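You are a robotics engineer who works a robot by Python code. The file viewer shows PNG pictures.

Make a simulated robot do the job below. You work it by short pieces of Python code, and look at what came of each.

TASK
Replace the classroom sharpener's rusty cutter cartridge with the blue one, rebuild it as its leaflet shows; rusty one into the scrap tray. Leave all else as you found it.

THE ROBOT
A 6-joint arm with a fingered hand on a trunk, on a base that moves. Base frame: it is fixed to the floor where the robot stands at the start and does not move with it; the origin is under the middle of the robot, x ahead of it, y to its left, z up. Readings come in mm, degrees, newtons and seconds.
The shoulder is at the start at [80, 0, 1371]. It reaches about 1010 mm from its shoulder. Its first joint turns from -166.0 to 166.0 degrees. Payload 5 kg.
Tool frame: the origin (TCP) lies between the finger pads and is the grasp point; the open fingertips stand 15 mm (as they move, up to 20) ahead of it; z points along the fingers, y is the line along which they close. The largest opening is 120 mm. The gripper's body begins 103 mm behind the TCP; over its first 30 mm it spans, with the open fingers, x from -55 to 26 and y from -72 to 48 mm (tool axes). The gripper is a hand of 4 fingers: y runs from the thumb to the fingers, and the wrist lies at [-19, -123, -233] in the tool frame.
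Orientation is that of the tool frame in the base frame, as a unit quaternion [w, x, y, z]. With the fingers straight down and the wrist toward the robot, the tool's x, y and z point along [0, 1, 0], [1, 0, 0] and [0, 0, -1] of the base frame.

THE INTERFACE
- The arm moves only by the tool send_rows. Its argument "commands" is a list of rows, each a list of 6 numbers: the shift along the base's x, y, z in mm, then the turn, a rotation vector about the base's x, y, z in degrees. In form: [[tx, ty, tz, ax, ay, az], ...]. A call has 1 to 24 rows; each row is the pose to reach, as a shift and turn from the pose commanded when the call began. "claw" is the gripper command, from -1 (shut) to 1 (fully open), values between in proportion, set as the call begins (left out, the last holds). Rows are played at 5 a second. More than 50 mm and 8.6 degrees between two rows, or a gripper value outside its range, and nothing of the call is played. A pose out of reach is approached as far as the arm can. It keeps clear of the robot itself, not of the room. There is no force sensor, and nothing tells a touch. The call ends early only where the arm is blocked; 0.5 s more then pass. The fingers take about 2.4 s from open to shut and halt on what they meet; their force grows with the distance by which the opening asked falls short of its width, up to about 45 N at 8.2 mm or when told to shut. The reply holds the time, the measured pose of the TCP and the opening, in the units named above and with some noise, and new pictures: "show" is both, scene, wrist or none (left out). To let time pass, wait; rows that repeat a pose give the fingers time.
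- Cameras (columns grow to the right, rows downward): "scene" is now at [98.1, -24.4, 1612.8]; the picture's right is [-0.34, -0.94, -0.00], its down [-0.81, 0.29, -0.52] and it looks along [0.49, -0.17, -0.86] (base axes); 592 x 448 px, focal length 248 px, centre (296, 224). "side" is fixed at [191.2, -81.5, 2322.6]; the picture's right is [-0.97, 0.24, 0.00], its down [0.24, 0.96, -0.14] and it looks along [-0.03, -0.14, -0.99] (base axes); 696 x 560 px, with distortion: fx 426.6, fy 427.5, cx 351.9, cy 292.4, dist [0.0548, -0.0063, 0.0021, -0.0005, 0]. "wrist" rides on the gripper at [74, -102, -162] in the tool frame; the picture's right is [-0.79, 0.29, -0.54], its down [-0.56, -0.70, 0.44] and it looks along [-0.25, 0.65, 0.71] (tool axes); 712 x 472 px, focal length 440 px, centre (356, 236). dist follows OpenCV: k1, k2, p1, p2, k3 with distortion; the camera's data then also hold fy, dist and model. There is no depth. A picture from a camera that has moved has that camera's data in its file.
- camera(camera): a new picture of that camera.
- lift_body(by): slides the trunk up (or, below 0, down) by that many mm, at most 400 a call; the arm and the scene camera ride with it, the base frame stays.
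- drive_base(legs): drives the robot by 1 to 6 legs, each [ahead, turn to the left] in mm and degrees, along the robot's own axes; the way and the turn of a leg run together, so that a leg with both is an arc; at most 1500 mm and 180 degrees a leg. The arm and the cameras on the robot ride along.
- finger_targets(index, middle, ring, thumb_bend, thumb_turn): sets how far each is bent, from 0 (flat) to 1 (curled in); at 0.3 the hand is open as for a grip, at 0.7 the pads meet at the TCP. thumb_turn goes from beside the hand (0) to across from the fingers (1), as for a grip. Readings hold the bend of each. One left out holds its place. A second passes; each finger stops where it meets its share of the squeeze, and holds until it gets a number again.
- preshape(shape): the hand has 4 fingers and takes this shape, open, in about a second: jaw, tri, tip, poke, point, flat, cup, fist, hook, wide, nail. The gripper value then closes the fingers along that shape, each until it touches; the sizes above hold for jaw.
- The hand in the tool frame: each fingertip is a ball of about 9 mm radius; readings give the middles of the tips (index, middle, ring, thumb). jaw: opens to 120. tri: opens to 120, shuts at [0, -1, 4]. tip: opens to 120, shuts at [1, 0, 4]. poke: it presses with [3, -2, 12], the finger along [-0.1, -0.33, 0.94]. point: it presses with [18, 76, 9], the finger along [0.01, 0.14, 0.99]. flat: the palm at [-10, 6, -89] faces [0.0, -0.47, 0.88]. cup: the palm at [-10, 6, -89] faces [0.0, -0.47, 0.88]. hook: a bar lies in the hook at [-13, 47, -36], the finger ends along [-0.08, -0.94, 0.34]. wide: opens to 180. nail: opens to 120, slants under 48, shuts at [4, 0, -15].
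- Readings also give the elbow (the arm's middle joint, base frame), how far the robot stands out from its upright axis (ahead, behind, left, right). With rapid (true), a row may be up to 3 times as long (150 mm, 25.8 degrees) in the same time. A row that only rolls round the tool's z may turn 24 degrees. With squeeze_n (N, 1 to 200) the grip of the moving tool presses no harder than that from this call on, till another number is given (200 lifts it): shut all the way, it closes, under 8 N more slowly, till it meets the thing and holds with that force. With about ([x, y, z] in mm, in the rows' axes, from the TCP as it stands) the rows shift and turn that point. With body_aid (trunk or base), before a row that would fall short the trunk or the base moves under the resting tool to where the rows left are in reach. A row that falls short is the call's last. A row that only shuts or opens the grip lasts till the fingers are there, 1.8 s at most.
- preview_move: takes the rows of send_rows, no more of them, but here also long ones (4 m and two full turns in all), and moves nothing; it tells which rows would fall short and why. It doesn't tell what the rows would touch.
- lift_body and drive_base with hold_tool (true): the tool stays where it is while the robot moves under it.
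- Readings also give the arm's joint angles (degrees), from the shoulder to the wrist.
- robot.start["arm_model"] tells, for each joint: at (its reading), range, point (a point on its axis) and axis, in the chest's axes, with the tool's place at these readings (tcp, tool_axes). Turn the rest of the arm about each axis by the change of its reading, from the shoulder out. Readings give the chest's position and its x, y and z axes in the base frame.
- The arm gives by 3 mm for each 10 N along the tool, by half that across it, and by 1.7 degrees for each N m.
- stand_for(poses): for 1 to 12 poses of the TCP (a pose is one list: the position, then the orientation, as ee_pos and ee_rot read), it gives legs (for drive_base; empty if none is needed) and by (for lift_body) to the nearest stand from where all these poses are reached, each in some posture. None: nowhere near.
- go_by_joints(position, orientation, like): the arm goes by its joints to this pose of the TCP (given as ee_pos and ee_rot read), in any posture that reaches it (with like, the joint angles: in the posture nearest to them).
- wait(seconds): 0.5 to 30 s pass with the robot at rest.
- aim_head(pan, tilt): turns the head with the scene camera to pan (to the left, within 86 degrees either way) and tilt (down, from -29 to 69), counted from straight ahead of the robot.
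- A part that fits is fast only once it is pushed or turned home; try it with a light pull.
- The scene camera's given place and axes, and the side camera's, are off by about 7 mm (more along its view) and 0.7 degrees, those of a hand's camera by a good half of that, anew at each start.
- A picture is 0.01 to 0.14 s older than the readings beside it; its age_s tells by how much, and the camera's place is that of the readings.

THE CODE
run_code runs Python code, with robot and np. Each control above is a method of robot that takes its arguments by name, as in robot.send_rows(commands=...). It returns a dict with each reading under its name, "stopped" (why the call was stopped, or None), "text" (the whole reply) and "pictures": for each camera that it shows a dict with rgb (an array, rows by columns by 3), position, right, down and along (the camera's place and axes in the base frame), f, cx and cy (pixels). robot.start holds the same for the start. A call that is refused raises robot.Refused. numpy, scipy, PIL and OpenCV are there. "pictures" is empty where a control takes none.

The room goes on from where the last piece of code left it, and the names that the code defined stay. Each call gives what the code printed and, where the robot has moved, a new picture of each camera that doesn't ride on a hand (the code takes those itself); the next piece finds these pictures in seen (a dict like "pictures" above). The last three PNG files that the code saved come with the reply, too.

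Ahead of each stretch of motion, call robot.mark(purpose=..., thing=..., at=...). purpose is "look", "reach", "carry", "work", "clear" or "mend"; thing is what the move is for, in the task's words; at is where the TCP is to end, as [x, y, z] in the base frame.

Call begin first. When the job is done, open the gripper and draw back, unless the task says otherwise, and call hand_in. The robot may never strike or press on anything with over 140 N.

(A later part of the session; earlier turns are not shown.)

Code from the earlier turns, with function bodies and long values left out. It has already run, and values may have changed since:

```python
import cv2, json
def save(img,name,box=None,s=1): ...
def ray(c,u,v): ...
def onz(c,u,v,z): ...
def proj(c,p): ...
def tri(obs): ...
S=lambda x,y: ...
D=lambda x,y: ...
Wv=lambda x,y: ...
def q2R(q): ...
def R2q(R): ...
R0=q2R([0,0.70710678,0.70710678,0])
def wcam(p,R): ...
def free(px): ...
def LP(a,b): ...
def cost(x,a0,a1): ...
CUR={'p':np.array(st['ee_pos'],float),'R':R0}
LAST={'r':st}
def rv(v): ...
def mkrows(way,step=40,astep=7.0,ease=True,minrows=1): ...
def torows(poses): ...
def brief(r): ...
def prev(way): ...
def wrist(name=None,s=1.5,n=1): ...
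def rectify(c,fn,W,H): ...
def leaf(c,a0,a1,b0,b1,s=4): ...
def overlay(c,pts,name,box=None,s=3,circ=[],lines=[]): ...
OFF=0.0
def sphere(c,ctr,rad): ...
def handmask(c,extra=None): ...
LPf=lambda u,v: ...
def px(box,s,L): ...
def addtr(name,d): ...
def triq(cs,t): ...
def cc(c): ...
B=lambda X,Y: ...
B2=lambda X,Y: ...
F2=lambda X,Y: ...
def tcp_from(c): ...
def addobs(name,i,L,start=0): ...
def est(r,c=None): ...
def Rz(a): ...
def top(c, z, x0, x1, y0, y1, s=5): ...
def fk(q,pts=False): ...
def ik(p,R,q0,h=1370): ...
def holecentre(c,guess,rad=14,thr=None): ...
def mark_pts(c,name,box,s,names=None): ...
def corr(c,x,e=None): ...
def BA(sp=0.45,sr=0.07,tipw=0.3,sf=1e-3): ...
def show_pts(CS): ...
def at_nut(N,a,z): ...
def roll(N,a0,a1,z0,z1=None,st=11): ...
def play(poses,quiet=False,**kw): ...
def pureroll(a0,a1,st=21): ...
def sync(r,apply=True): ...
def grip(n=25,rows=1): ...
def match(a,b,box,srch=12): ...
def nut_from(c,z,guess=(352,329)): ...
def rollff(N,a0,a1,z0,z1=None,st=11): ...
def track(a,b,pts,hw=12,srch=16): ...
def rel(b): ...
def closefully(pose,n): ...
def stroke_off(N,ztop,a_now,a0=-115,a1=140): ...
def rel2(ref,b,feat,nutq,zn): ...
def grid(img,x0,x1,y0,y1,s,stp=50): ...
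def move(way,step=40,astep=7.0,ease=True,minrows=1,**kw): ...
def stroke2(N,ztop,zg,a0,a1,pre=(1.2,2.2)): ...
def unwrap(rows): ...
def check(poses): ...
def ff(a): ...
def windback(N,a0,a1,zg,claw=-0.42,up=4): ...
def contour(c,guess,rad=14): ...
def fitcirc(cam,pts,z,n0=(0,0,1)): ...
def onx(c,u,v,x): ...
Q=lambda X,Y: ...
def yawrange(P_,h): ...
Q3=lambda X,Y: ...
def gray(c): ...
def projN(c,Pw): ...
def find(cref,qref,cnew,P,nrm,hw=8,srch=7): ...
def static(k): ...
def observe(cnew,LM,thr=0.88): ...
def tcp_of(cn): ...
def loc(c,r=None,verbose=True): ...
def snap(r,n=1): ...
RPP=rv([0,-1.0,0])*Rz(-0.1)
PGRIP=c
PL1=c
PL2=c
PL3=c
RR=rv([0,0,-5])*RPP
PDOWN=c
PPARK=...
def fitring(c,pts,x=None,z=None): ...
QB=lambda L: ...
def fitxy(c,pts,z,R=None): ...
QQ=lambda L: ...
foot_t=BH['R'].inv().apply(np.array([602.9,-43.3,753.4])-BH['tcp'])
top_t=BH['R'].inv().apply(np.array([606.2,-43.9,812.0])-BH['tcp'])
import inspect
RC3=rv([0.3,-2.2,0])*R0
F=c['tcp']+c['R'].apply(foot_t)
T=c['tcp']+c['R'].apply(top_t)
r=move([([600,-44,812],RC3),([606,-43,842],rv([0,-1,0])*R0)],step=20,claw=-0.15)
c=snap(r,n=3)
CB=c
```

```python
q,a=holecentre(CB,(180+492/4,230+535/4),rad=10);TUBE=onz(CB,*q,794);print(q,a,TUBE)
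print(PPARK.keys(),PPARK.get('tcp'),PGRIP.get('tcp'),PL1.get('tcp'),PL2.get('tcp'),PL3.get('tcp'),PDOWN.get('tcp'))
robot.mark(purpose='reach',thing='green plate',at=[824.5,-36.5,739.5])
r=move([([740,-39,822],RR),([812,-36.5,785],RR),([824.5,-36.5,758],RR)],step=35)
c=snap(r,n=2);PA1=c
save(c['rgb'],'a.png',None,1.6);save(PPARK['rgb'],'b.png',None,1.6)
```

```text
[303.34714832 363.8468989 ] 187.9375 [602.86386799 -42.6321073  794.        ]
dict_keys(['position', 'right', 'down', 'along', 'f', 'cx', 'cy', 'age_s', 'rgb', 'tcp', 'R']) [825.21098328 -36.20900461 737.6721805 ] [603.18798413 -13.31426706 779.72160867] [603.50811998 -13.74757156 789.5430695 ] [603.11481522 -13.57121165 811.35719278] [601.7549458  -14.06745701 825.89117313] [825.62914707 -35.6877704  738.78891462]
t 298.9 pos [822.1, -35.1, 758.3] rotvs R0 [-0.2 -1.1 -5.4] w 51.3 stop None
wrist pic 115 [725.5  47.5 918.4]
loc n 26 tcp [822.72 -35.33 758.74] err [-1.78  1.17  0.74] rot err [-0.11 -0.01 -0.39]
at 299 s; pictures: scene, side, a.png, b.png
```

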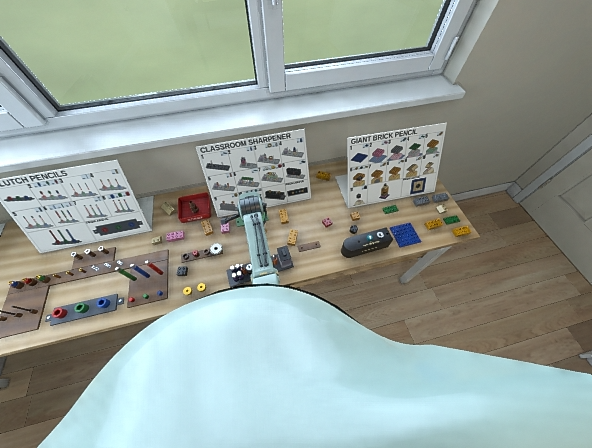

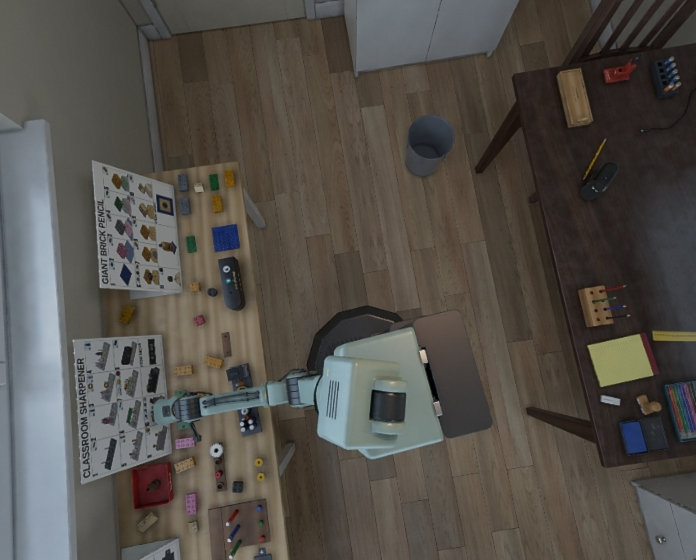

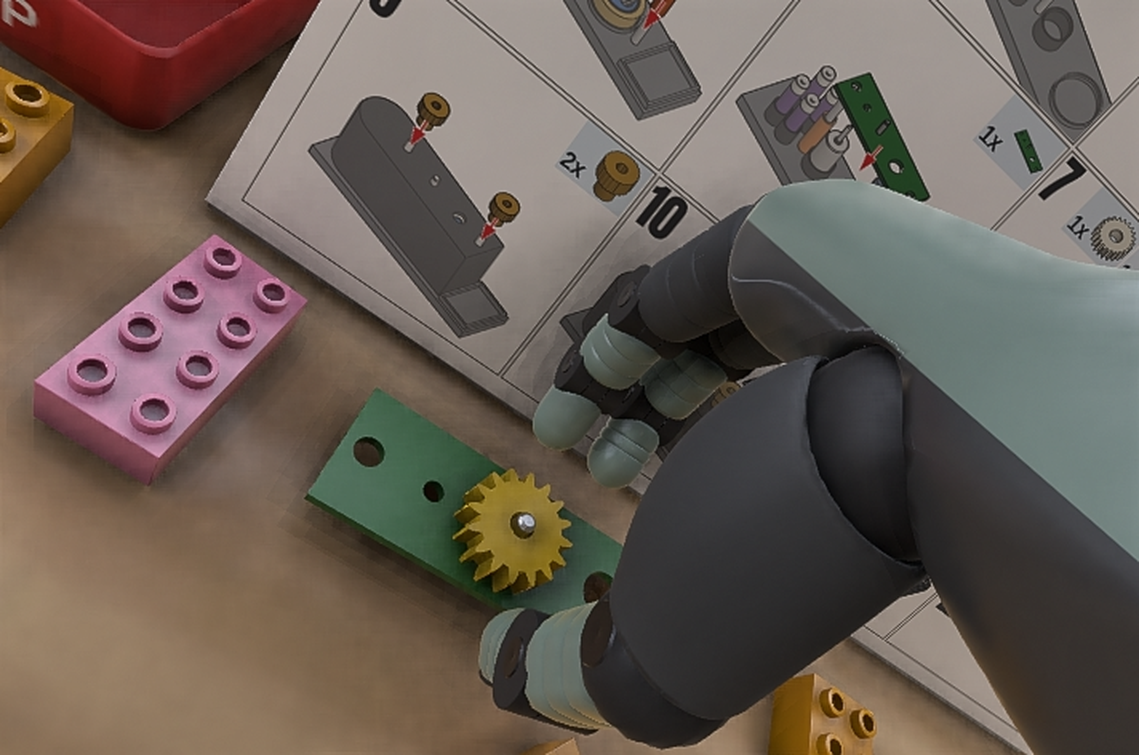

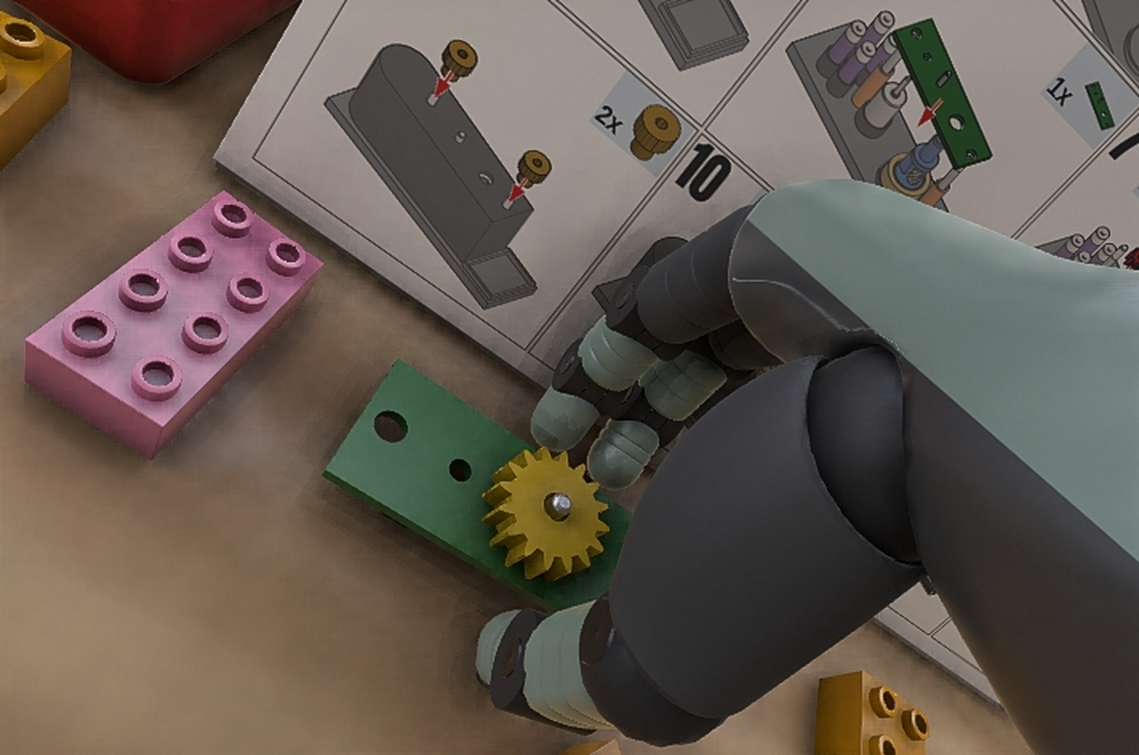

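```python
def plate_holes(c,z,g1,g2):
    q1,a1=holecentre(c,g1,rad=16);q2,a2=holecentre(c,g2,rad=12)
    A=onz(c,*q1,z);B=onz(c,*q2,z)
    print('holes px',q1.round(1),q2.round(1),round(a1),round(a2),'A',A.round(2),'B',B.round(2),'dist',np.linalg.norm(A-B).round(2),'yaw',np.degrees(np.arctan2(-(A-B)[0],(A-B)[1])).round(2))
    return q1,q2,A,B
plate_holes(PA1,737.1,(369/1.6,451/1.6),(433/1.6,491/1.6))
plate_holes(PPARK,737.1,(391/1.6,426/1.6),(460/1.6,470/1.6))
r=move([([825.7,-36.8,738.5],RR)],step=10)
c=snap(r,n=2);PA2=c
plate_holes(c,737.1,(391/1.6,426/1.6),(460/1.6,470/1.6))
save(c['rgb'],'a.png',(150,150,450,450),3);save(PL3['rgb'],'b.png',(150,150,450,450),3);save(PGRIP['rgb'],'c.png',(150,150,450,450),3)
```

```text
holes px [230.7 282.5] [271.1 307.3] 292 135 A [828.26  19.81 737.1 ] B [826.22  -2.25 737.1 ] dist 22.15 yaw -5.29
holes px [244.4 266.6] [287.8 294. ] 330 152 A [828.47  19.75 737.1 ] B [826.45  -2.28 737.1 ] dist 22.12 yaw -5.23
t 299.7 pos [824.4, -35.4, 738.6] rotvs R0 [-0.2 -1.1 -5.4] w 51.3 stop None
wrist pic 116 [728.5  48.6 897.5]
loc n 23 tcp [825.39 -35.55 739.03] err [-0.31  1.25  0.53] rot err [-0.15 -0.08 -0.42]
holes px [244.2 269.2] [287.5 296.5] 330 150 A [828.41  19.79 737.1 ] B [826.34  -2.26 737.1 ] dist 22.14 yaw -5.35
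at 300 s; pictures: scene, side, a.png, b.png, c.png
```

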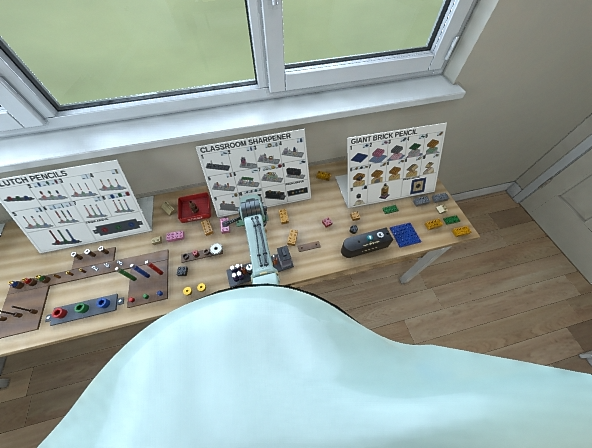

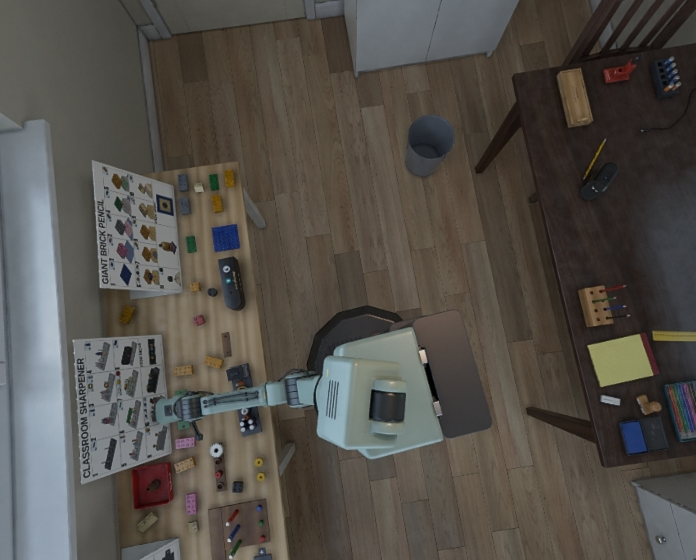

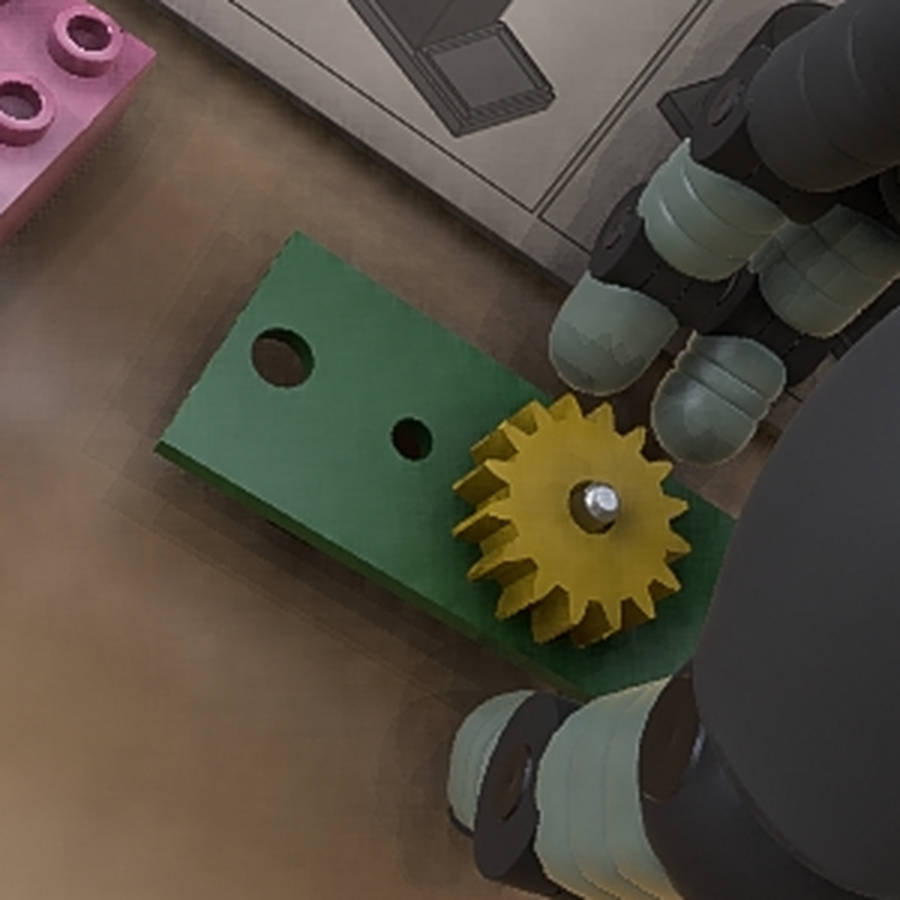

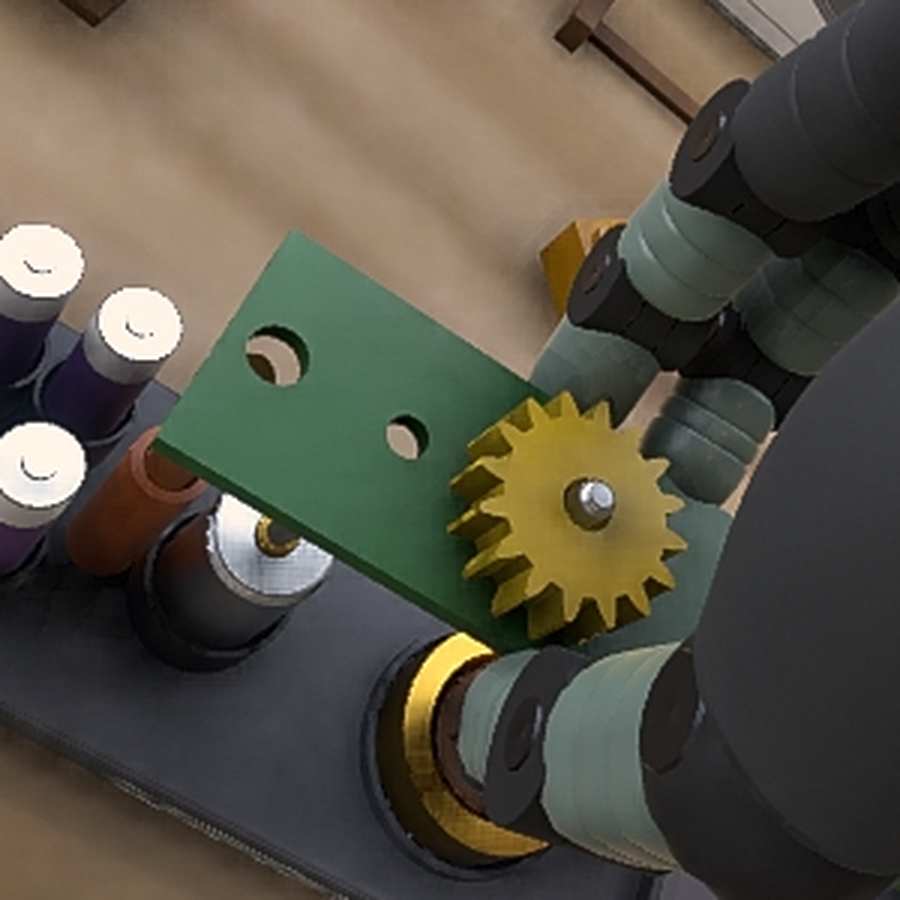

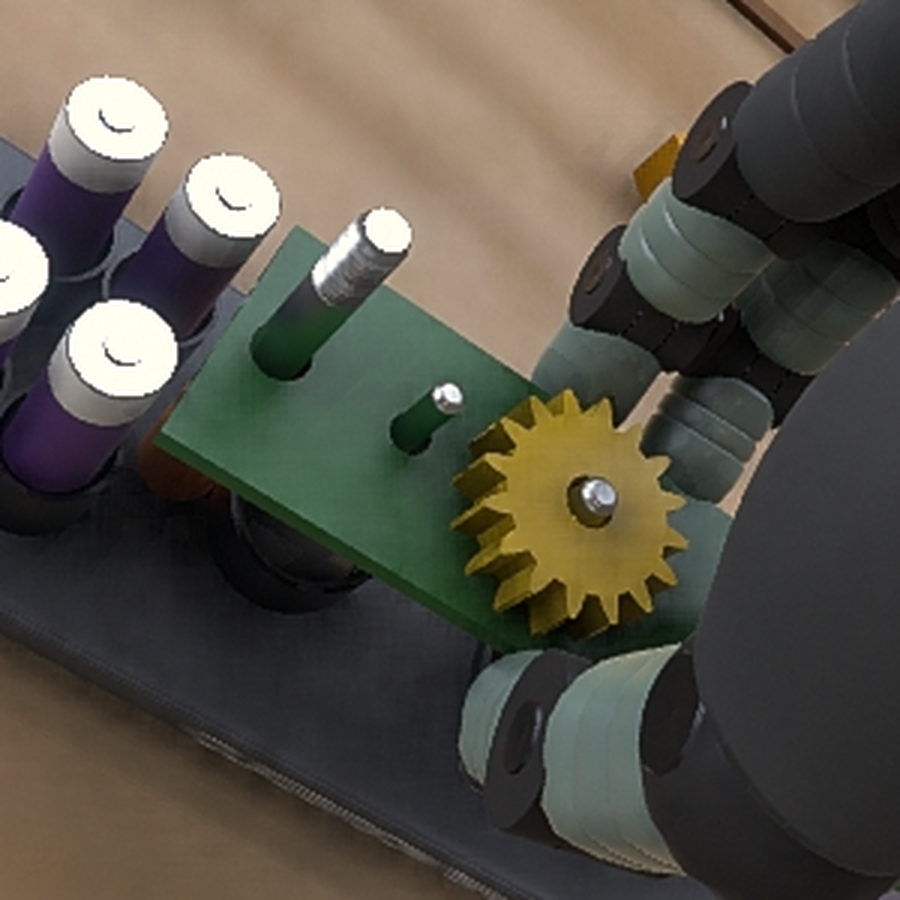

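```python
r=play([(CUR['p'].copy(),CUR['R'])],claw=-1,squeeze_n=14)
c=snap(r,n=2);PB0=c;print(r['fingertips'])
plate_holes(c,737.1,(244,269),(287.5,296.5))
robot.mark(purpose='carry',thing='green plate',at=[602.2,-13.5,826])
r=move([([825,-36.8,750],RR),([818,-36,775],RR)],step=14)
c=snap(r,n=2);PB1=c;print(r['fingertips'])
save(c['rgb'],'a.png',(150,150,450,450),3)
prev([([700,-22,835],RPP),([602,-14,830],RPP),([602,-14,800],RPP),([602,-14,777],RPP)])
```

```text
t 301.0 pos [824.1, -35.3, 738.7] rotvs R0 [-0.2 -1.1 -5.4] w 36.6 stop None
wrist pic 117 [728.1  48.8 897.5]
loc n 23 tcp [824.97 -35.44 739.3 ] err [-0.73  1.36  0.8 ] rot err [-0.13 -0.13 -0.41]
[[10.4, 26.3, 5.4], [-11.0, 26.6, 4.0], [-32.9, -8.2, -68.8], [0.5, -27.9, 2.1]]
holes px [246.4 265. ] [289.  292.8] 322 148 A [830.52  19.75 737.1 ] B [828.1   -2.32 737.1 ] dist 22.2 yaw -6.25
t 302.2 pos [818.3, -35.6, 776.4] rotvs R0 [-0.2 -1.2 -5.4] w 36.3 stop None
wrist pic 118 [721.9  47.2 933.9]
loc n 29 tcp [819.16 -35.86 775.81] err [1.16 0.14 0.81] rot err [-0.12 -0.16 -0.41]
[[10.2, 25.2, 3.9], [-12.3, 26.4, 3.9], [-33.1, -5.6, -77.9], [-1.1, -28.3, 3.0]]
every row is in reach
fingertips at the last pose, as now bent (base frame): [[627.0, -3.0, 774.0], [628.0, -26.0, 774.0], [594.0, -47.0, 855.0], [574.0, -15.0, 774.0]]
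at 302 s; pictures: scene, side, a.png
```

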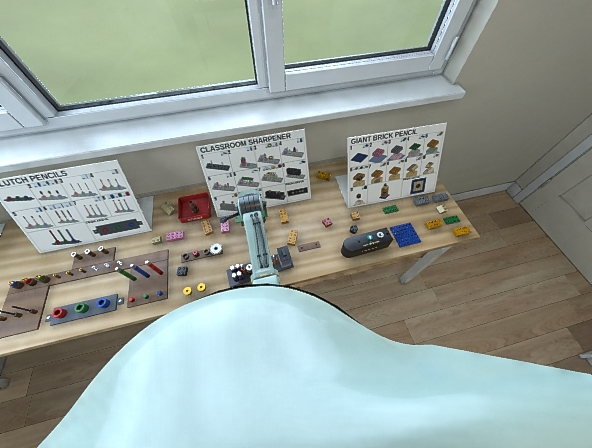

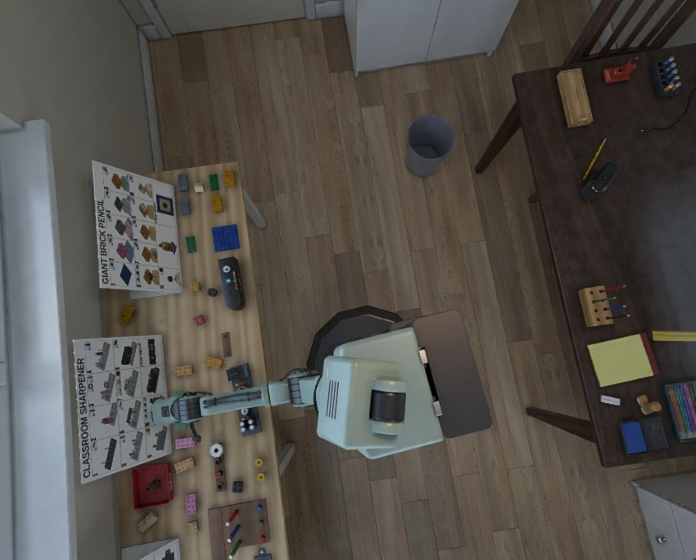

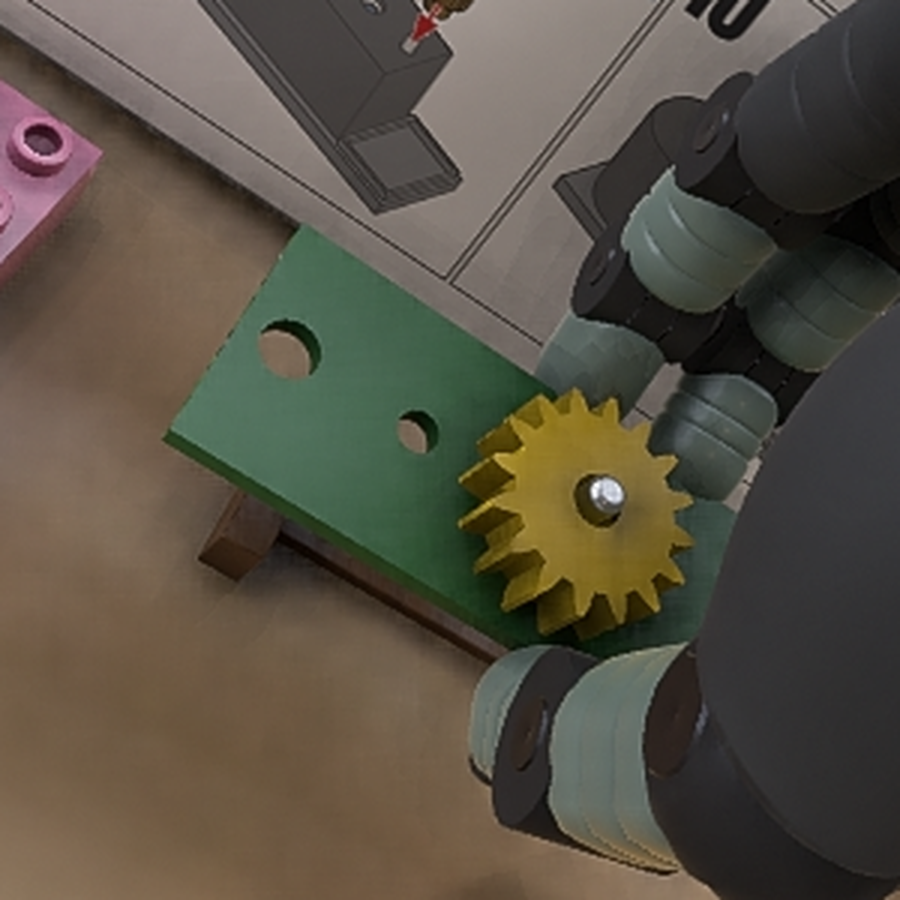

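```python
from scipy.ndimage import map_coordinates
def greenness(c):
    I=c['rgb'].astype(float); return (I[...,1]-0.5*(I[...,0]+I[...,2]))/(I.sum(2)/3+10)
def edgepts(G,p0,p1,n=25,w=3.5):
    p0=np.array(p0,float);p1=np.array(p1,float);d=(p1-p0)/np.linalg.norm(p1-p0);nn=np.array([-d[1],d[0]]);out=[]
    s=np.arange(-w,w+.01,0.1)
    for t in np.linspace(0,1,n):
        b=p0+(p1-p0)*t
        v=np.mean([map_coordinates(G,[(b+d*k+nn*s[:,None])[:,1]-0.5,(b+d*k+nn*s[:,None])[:,0]-0.5],order=1) for k in(-1,0,1)],0)
        lo,hi=v[:8].mean(),v[-8:].mean(); f=np.clip((v-lo)/(hi-lo),0,1)
        out.append(b+nn*(w-f.mean()*2*w))
    return np.array(out)
B=(150,150,450,450)
for nm,c in(('PB0',PB0),('PL2',PL2),('PL1',PL1)):
    save(c['rgb'],{'PB0':'a.png','PL2':'b.png','PL1':'c.png'}[nm],B,3)
for nm,c in(('PB0',PB0),('PB1',PB1),('PGRIP',PGRIP),('PL1',PL1),('PL2',PL2),('PL3',PL3),('PDOWN',PDOWN)):
    print(nm,c['tcp'].round(2),np.degrees((c['R']*R0.inv()).as_rotvec()).round(2),[match(PB0,c,b,8) for b in[(240,219,262,241),(200,283,222,305),(342,306,362,326)]])
```

```text
PB0 [824.97 -35.44 739.3 ] [-0.18 -1.13 -5.51] [(array([ 0.02, -0.02], dtype=float32), 1.0), (array([0.  , 0.01], dtype=float32), 1.0), (array([ 0., -0.], dtype=float32), 1.0)]
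PB1 [819.16 -35.86 775.81] [-0.16 -1.17 -5.51] [None, (array([0.56, 2.2 ], dtype=float32), 0.9), (array([1.03, 0.81], dtype=float32), 0.93)]
PGRIP [603.19 -13.31 779.72] [-0.21 -0.99 -0.16] [None, (array([-2.56,  3.06], dtype=float32), 0.67), (array([-1.67,  1.21], dtype=float32), 0.89)]
PL1 [603.51 -13.75 789.54] [-0.15 -0.97 -0.12] [(array([-5.87, -1.48], dtype=float32), 0.38), (array([-3.08,  5.82], dtype=float32), 0.75), (array([-1.88,  2.07], dtype=float32), 0.92)]
PL2 [603.11 -13.57 811.36] [-0.19 -1.04 -0.14] [(array([1.06, 6.07], dtype=float32), 0.77), (array([-5.21,  4.08], dtype=float32), 0.77), (array([-2.26,  1.93], dtype=float32), 0.9)]
PL3 [601.75 -14.07 825.89] [-0.17 -1.   -0.08] [(array([3.27, 6.93], dtype=float32), 0.81), (array([-4.75,  4.05], dtype=float32), 0.77), (array([-2.35,  1.9 ], dtype=float32), 0.89)]
PDOWN [825.63 -35.69 738.79] [ 0.02 -1.12 -5.32] [(array([-3.14,  1.78], dtype=float32), 0.85), (array([-3.27,  4.22], dtype=float32), 0.96), (array([-1.44,  2.05], dtype=float32), 0.9)]
at 302 s; pictures: a.png, b.png, c.png
```

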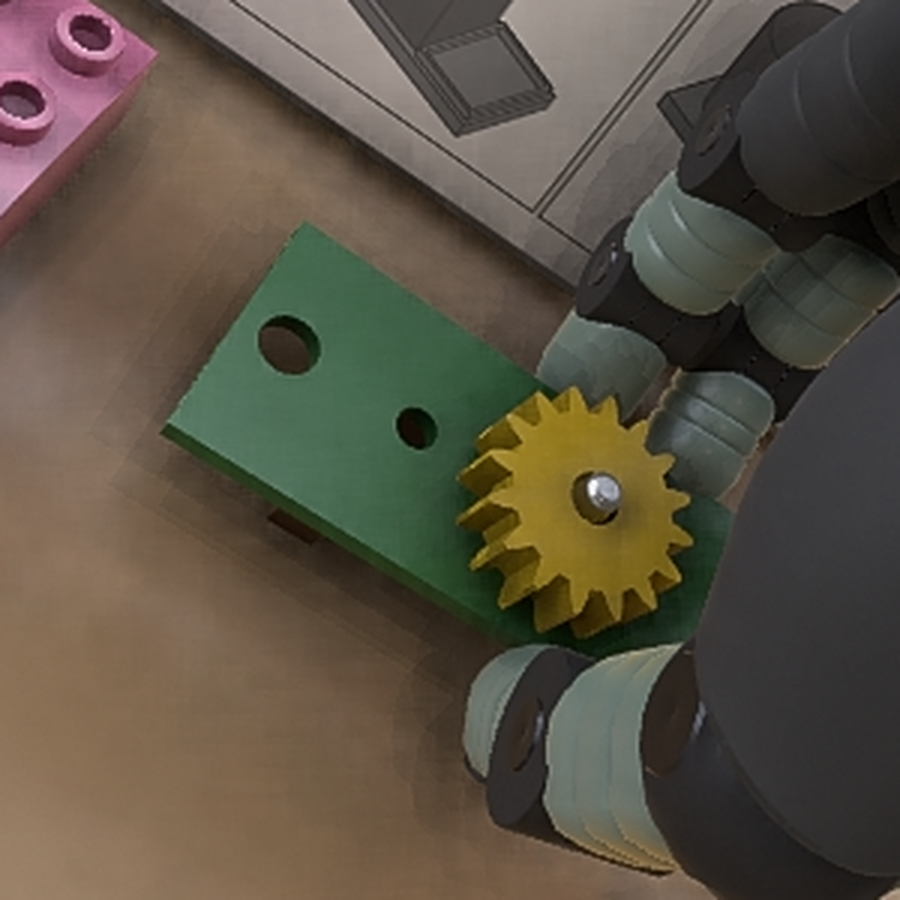

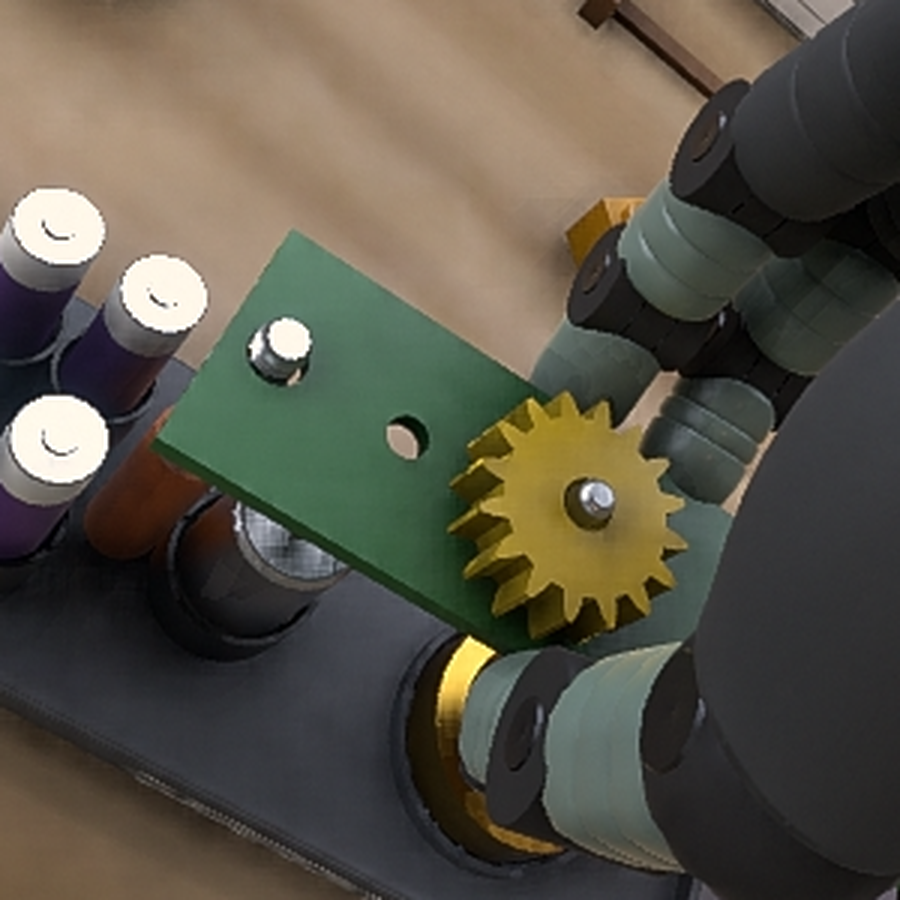

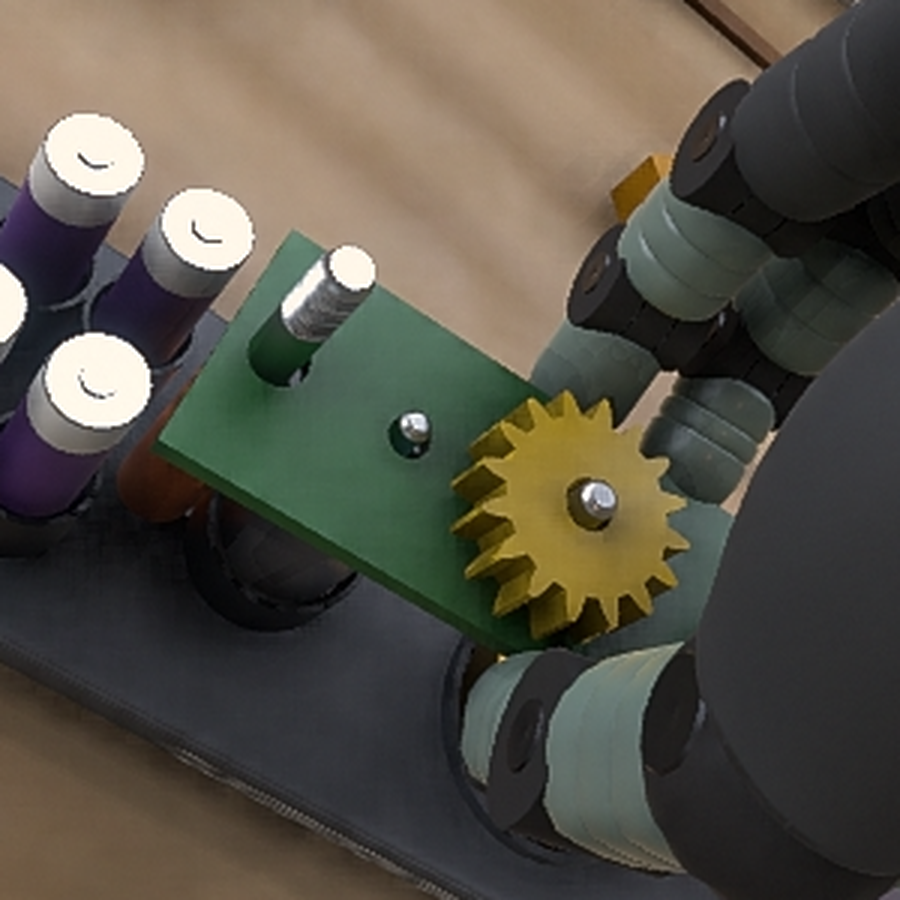

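```python
def plate_feats(c,sh=(0,0)):
    G=greenness(c);sh=np.array(sh,float)
    f=lambda x,y:np.array([150+x/3,150+y/3])+sh
    F={}
    for k,(a,b) in {'far':((320,233),(515,362)),'end':((292,240),(172,412)),'near':((178,446),(470,620))}.items():
        P=edgepts(G,f(*a),f(*b)); 
        d=P[-1]-P[0]; m=P.mean(0); u,s,vt=np.linalg.svd(P-m); d=vt[0]*np.sign(vt[0]@d); n=np.array([-d[1],d[0]])
        e=(P-m)@n; P=edgepts(G,m+d*((P[0]-m)@d),m+d*((P[-1]-m)@d),w=2.5)
        F[k]=P
    for k,(x,y,R) in {'A':(289,344,10),'B':(416,428,6.8)}.items():
        ctr=f(x,y)
        for it in range(2):
            pts=[]
            for t in np.radians(np.linspace(60,230,18)):   # near rim: no wall seen
                dd=np.array([np.cos(t),np.sin(t)]); s=np.arange(-3,3.01,.1)
                q=ctr+dd*(R+s)[:,None]; v=map_coordinates(G,[q[:,1]-.5,q[:,0]-.5],order=1)
                lo,hi=v[:6].mean(),v[-6:].mean(); fr=np.clip((v-lo)/(hi-lo),0,1); pts.append(ctr+dd*(R+3-fr.mean()*6))
        F[k]=np.array(pts)
    return F
def ray(c,q):
    d=np.array(c['along'])+np.array(c['right'])*(q[0]-c['cx'])/c['f']+np.array(c['down'])*(q[1]-c['cy'])/c['f'];return d
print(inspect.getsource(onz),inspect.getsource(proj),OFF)
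def flat(c,z,sh=(0,0)):
    F=plate_feats(c,sh);o={}
    for k,zz in(('far',z),('near',z-4),('end',z-4)):
        P=np.array([onz(c,*q,zz)[:2] for q in F[k]]);m=P.mean(0);d=np.linalg.svd(P-m)[2][0];n=np.array([-d[1],d[0]])
        print(k,m.round(2),'ang',((np.degrees(np.arctan2(-d[0],d[1]))+45)%90-45).round(2),'rms',((P-m)@n).std().round(3),end=' | ')
    print('\nA',fitxy(c,F['A'],z,4.75),'B',fitxy(c,F['B'],z,3.15))
    return F
for nm,c,z,sh in(('PA2',PA2,737.1,(-2.2,4)),('PB0',PB0,737.1,(0,0)),('PB1',PB1,737.1+PB1['tcp'][2]-PB0['tcp'][2],(0.3,1.3)),('PL3',PL3,778+PL3['tcp'][2]-779.72,(-4,3.7)),('PL2',PL2,778+PL2['tcp'][2]-779.72,(-4,3.7)),('PGRIP',PGRIP,778,(-2.5,2))):
    print(nm);flat(c,z,sh)
```

```text
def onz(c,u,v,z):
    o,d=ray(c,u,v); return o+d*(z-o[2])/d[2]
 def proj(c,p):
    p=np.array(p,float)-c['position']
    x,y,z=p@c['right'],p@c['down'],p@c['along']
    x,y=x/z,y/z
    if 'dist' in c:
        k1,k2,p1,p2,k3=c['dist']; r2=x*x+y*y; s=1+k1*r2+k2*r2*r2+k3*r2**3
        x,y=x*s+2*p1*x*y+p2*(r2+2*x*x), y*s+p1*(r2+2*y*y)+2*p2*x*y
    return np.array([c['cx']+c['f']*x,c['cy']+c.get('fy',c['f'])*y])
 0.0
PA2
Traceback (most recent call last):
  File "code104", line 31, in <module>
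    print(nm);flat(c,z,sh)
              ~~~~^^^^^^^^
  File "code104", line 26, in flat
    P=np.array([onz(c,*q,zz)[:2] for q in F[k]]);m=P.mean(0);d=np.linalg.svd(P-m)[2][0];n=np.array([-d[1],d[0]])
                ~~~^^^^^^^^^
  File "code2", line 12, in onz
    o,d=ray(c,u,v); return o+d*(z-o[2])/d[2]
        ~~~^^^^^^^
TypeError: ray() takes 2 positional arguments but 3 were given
at 302 s; pictures: none, as the robot has not moved
```

```python
def ray(c,u,v):
    x=(u-c['cx'])/c['f'];y=(v-c['cy'])/c.get('fy',c['f'])
    if 'dist' in c:
        q=cv2.undistortPoints(np.array([[[x,y]]],float),np.eye(3),np.array(c['dist'],float))[0,0];x,y=q
    d=np.array(c['along'])+np.array(c['right'])*x+np.array(c['down'])*y
    return np.array(c['position'],float),d/np.linalg.norm(d)
print(onz(CB,303.34714832,363.8468989,794),TUBE)
for nm,c,z,sh in(('PA2',PA2,737.1,(-2.2,4)),('PB0',PB0,737.1,(0,0)),('PB1',PB1,737.1+PB1['tcp'][2]-PB0['tcp'][2],(0.3,1.3)),('PL3',PL3,778+PL3['tcp'][2]-779.72,(-4,3.7)),('PL2',PL2,778+PL2['tcp'][2]-779.72,(-4,3.7)),('PGRIP',PGRIP,778,(-2.5,2))):
    print(nm);flat(c,z,sh)
```

```text
[602.86386799 -42.6321073  794.        ] [602.86386799 -42.6321073  794.        ]
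PA2
far [847.19   4.74] ang -5.24 rms 0.035 | near [806.74   3.97] ang -5.22 rms 0.068 | end [829.78  27.8 ] ang -5.5 rms 0.056 | 
A (array([828.83,  19.46,   4.75]), np.float64(0.3)) B (array([826.72,  -2.43,   3.15]), np.float64(0.3))
PB0
far [849.02   4.61] ang -6.21 rms 0.026 | near [808.61   3.75] ang -6.26 rms 0.057 | end [831.8   27.78] ang -6.62 rms 0.076 | 
A (array([830.96,  19.35,   4.75]), np.float64(0.3)) B (array([828.77,  -2.56,   3.15]), np.float64(0.28))
PB1
far [842.84   3.79] ang -5.94 rms 0.02 | near [802.39   2.99] ang -5.65 rms 0.046 | end [825.49  26.97] ang -5.8 rms 0.055 | 
A (array([824.19,  18.71,   4.75]), np.float64(0.25)) B (array([821.65,  -3.03,   3.15]), np.float64(0.14))
PL3
far [619.41  28.94] ang 0.18 rms 0.03 | near [579.75  24.23] ang 0.23 rms 0.087 | end [599.62  49.91] ang -0.32 rms 0.05 | 
A (array([599.58,  41.76,   4.75]), np.float64(0.23)) B (array([598.97,  20.15,   3.15]), np.float64(0.05))
PL2
far [620.72  29.43] ang 0.23 rms 0.034 | near [581.05  24.76] ang 0.37 rms 0.073 | end [601.03  50.32] ang -0.21 rms 0.05 | 
A (array([601.32,  42.3 ,   4.75]), np.float64(0.19)) B (array([600.33,  20.62,   3.15]), np.float64(0.05))
PGRIP
far [621.2  29.5] ang 0.52 rms 0.333 | near [581.54  24.82] ang 0.12 rms 0.084 | end [602.21  50.6 ] ang -0.43 rms 0.092 | 
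A (array([602.06,  42.5 ,   4.75]), np.float64(0.45)) B (array([601.29,  20.75,   3.15]), np.float64(0.25))
at 302 s; pictures: none, as the robot has not moved
```

```python
def plate_pose(c,z,sh):
    F=plate_feats(c,sh);L={}
    for k,zz in(('far',z),('near',z-4),('end',z-4)):
        P=np.array([onz(c,*q,zz)[:2] for q in F[k]]);m=P.mean(0);d=np.linalg.svd(P-m)[2][0]
        L[k]=(m,(np.degrees(np.arctan2(-d[0],d[1]))+45)%90-45)
    a=np.radians((L['far'][1]+L['near'][1])/2);u=np.array([-np.sin(a),np.cos(a)]);v=np.array([u[1],-u[0]])
    A=u*(L['end'][0]@u-8.1)+v*(L['far'][0]@v+L['near'][0]@v)/2
    print('A',A.round(2),'angles far/near/end',[round(L[k][1],2) for k in L],'width',round((L['far'][0]-L['near'][0])@v,2))
    return np.array([*A,z]),np.degrees(a)
plate_pose(PA2,737.1,(-2.2,4));plate_pose(PGRIP,778,(-2.5,2));plate_pose(PL2,778+PL2['tcp'][2]-779.72,(-4,3.7))
A1,a1=plate_pose(PB1,737.1+PB1['tcp'][2]-PB0['tcp'][2],(0.3,1.3))
A_t=PB1['R'].inv().apply(A1-PB1['tcp']);print(A_t)
RQ=rv([0,0,0.35])*RPP
Ract=rv([-0.17,-1.1,0.2])*R0
pt=np.array([601.5,42.7,821])-Ract.apply(A_t);print(pt)
robot.mark(purpose='carry',thing='green plate',at=[pt[0],pt[1],823])
r=move([([770,-30,815],rv([0,0,-4])*RPP),([660,-17,838],RQ),([pt[0]+4,pt[1]-0.3,835],RQ),([pt[0]-0.3,pt[1]-0.3,823.5],RQ)],step=30)
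c=snap(r,n=3);PC1=c
A,a=plate_pose(c,(c['tcp']+c['R'].apply(A_t))[2],(0.3,1.3));print(c['tcp']+c['R'].apply(A_t),np.degrees((c['R']*R0.inv()).as_rotvec()))
overlay(c,[],'a.png',B,3,circ=[((601.5,42.8,814),4)])
```

```text
A [828.38  19.79] angles far/near/end [np.float64(-5.24), np.float64(-5.22), np.float64(-5.5)] width 40.21
A [601.28  42.49] angles far/near/end [np.float64(0.52), np.float64(0.12), np.float64(-0.43)] width 39.69
A [600.8   42.22] angles far/near/end [np.float64(0.23), np.float64(0.37), np.float64(-0.21)] width 39.7
A [824.19  18.96] angles far/near/end [np.float64(-5.94), np.float64(-5.65), np.float64(-5.8)] width 40.15
[55.05518591 -0.28892771  2.09074918]
[601.93932334 -12.34745855 823.26108598]
t 304.7 pos [599.9, -12.9, 820.9] rotvs R0 [ 0.  -1.   0.2] w 36.3 stop None
wrist pic 119 [496.4  61.8 981.5]
loc n 53 tcp [600.96 -12.63 821.58] err [-0.68  0.01 -1.92] rot err [ 0.05 -0.09 -0.17]
A [600.65  42.27] angles far/near/end [np.float64(-0.56), np.float64(0.04), np.float64(0.1)] width 39.86
[600.63790509  42.42218029 819.53617154] [ 0.05138232 -1.08803009  0.07752197]
at 305 s; pictures: scene, side, a.png
```

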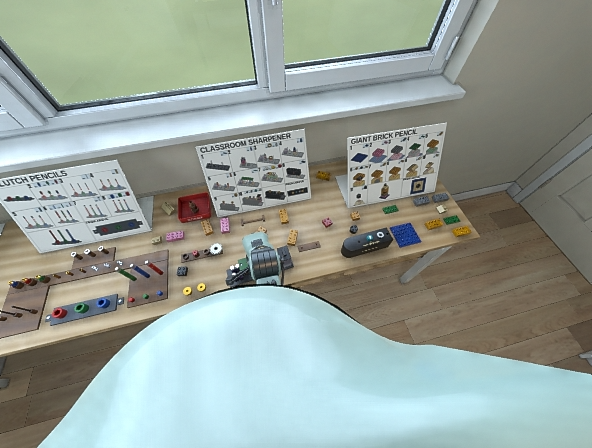

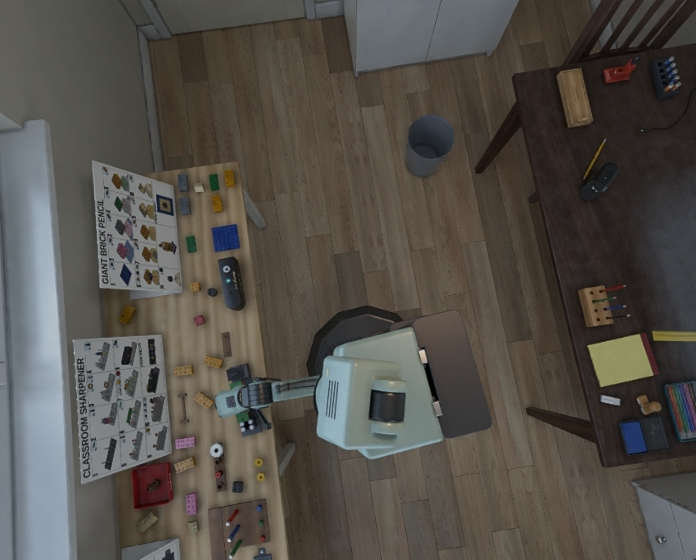

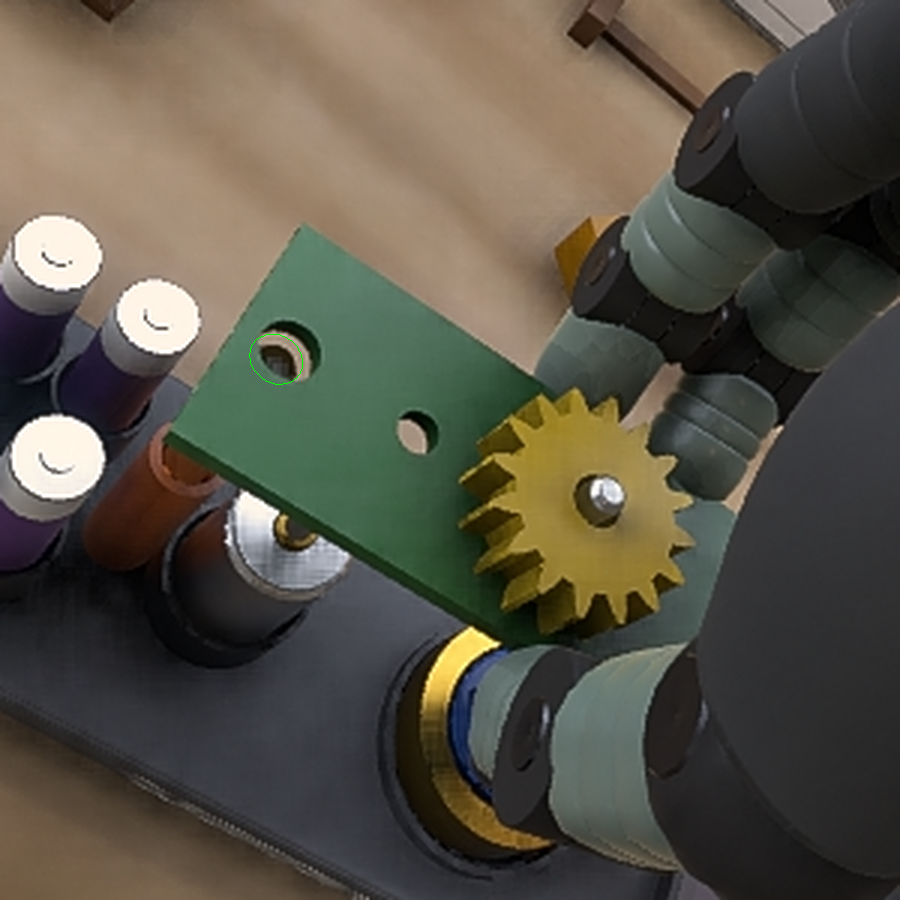

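```python
robot.mark(purpose='work',thing='green plate',at=[602.4,-12.4,779])
p=CUR['p'].copy();print(p)
r=move([(p+[0.8,0.2,-1.5],RQ),([p[0]+0.7,p[1]+0.2,813],RQ)],step=3.5)
c=snap(r,n=2);PC2=c
A,a=plate_pose(c,(c['tcp']+c['R'].apply(A_t))[2],(0.3,1.3));print(c['tcp']+c['R'].apply(A_t),np.degrees((c['R']*R0.inv()).as_rotvec()))
print([match(PC1,c,b,8) for b in[(200,283,222,305),(342,306,362,326)]])
overlay(c,[],'a.png',B,3,circ=[((601.5,42.8,814),4)])
```

```text
[601.63932334 -12.64745855 823.5       ]
t 305.9 pos [602.3, -12.7, 813.9] rotvs R0 [ 0.  -1.   0.2] w 36.3 stop None
wrist pic 120 [499.   60.8 974.2]
loc n 55 tcp [602.87 -13.26 813.73] err [ 0.53 -0.82  0.73] rot err [ 0.02  0.09 -0.22]
A [602.52  41.64] angles far/near/end [np.float64(-0.54), np.float64(0.2), np.float64(0.08)] width 39.89
[602.57662033  41.792942   811.65832361] [ 0.02129571 -0.91115855  0.03432155]
[(array([ 0.13, -0.07], dtype=float32), 0.79), (array([ 0.01, -0.02], dtype=float32), 1.0)]
at 306 s; pictures: scene, side, a.png
```

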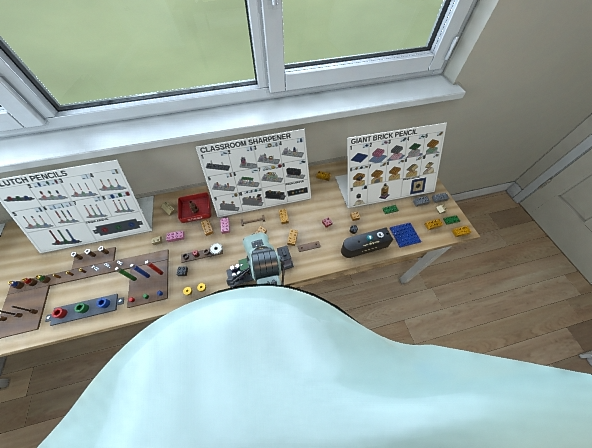

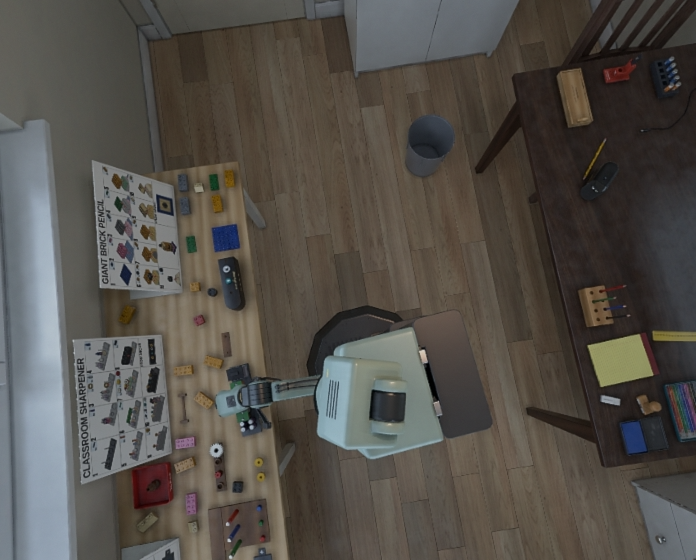

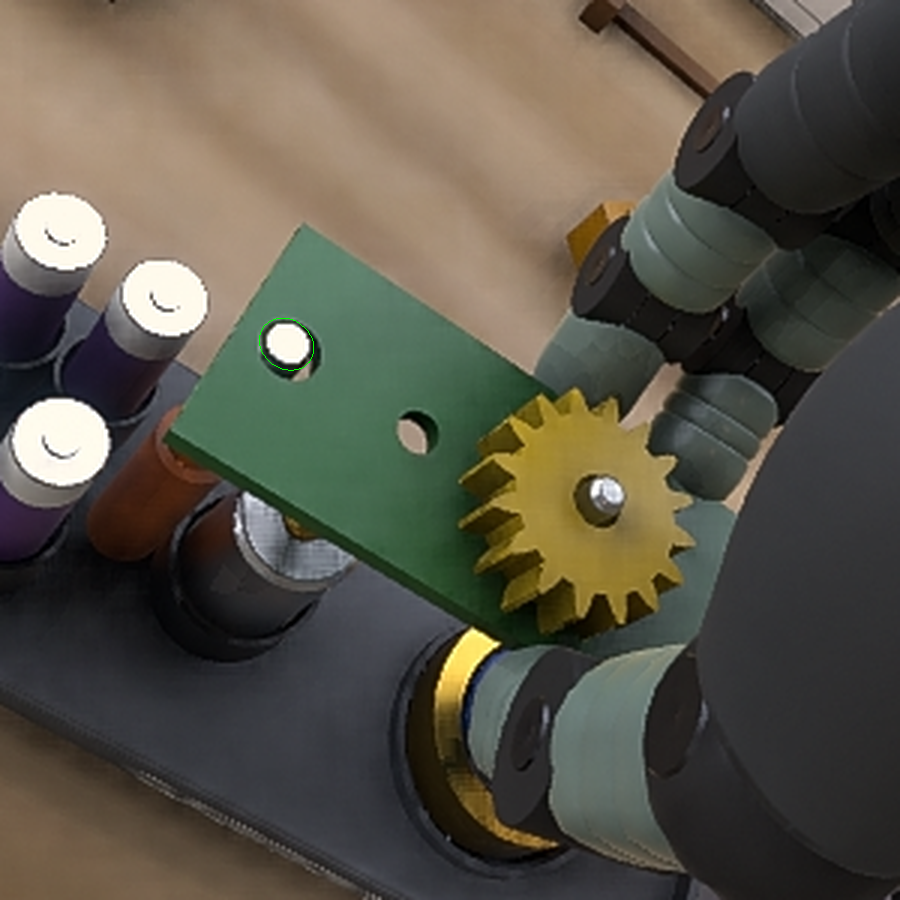

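```python
p=CUR['p'].copy()
r=move([([p[0]-0.4,p[1]+0.6,803],RQ),([p[0]-0.4,p[1]+0.6,792],RQ)],step=4.5)
c=snap(r,n=2);PC3=c
A,a=plate_pose(c,(c['tcp']+c['R'].apply(A_t))[2],(0.3,1.3));print(c['tcp']+c['R'].apply(A_t),np.degrees((c['R']*R0.inv()).as_rotvec()))
print([match(PC1,c,b,8) for b in[(200,283,222,305),(342,306,362,326)]])
overlay(c,[],'a.png',B,3,circ=[((601.5,42.8,814),4)])
```

```text
t 307.5 pos [602.1, -11.6, 791.9] rotvs R0 [ 0.  -1.   0.2] w 36.4 stop None
wrist pic 121 [499.   61.8 951.6]
loc n 53 tcp [602.89 -12.06 791.76] err [ 0.96 -0.22 -0.24] rot err [ 0.03  0.03 -0.2 ]
A [602.82  43.07] angles far/near/end [np.float64(-1.24), np.float64(-0.04), np.float64(-0.4)] width 40.15
[602.59550383  42.9913767  789.69642984] [ 0.03527216 -0.9666036   0.04720172]
[(array([3.22, 1.01], dtype=float32), 0.69), (array([-0.27, -0.27], dtype=float32), 0.95)]
at 308 s; pictures: scene, side, a.png
```

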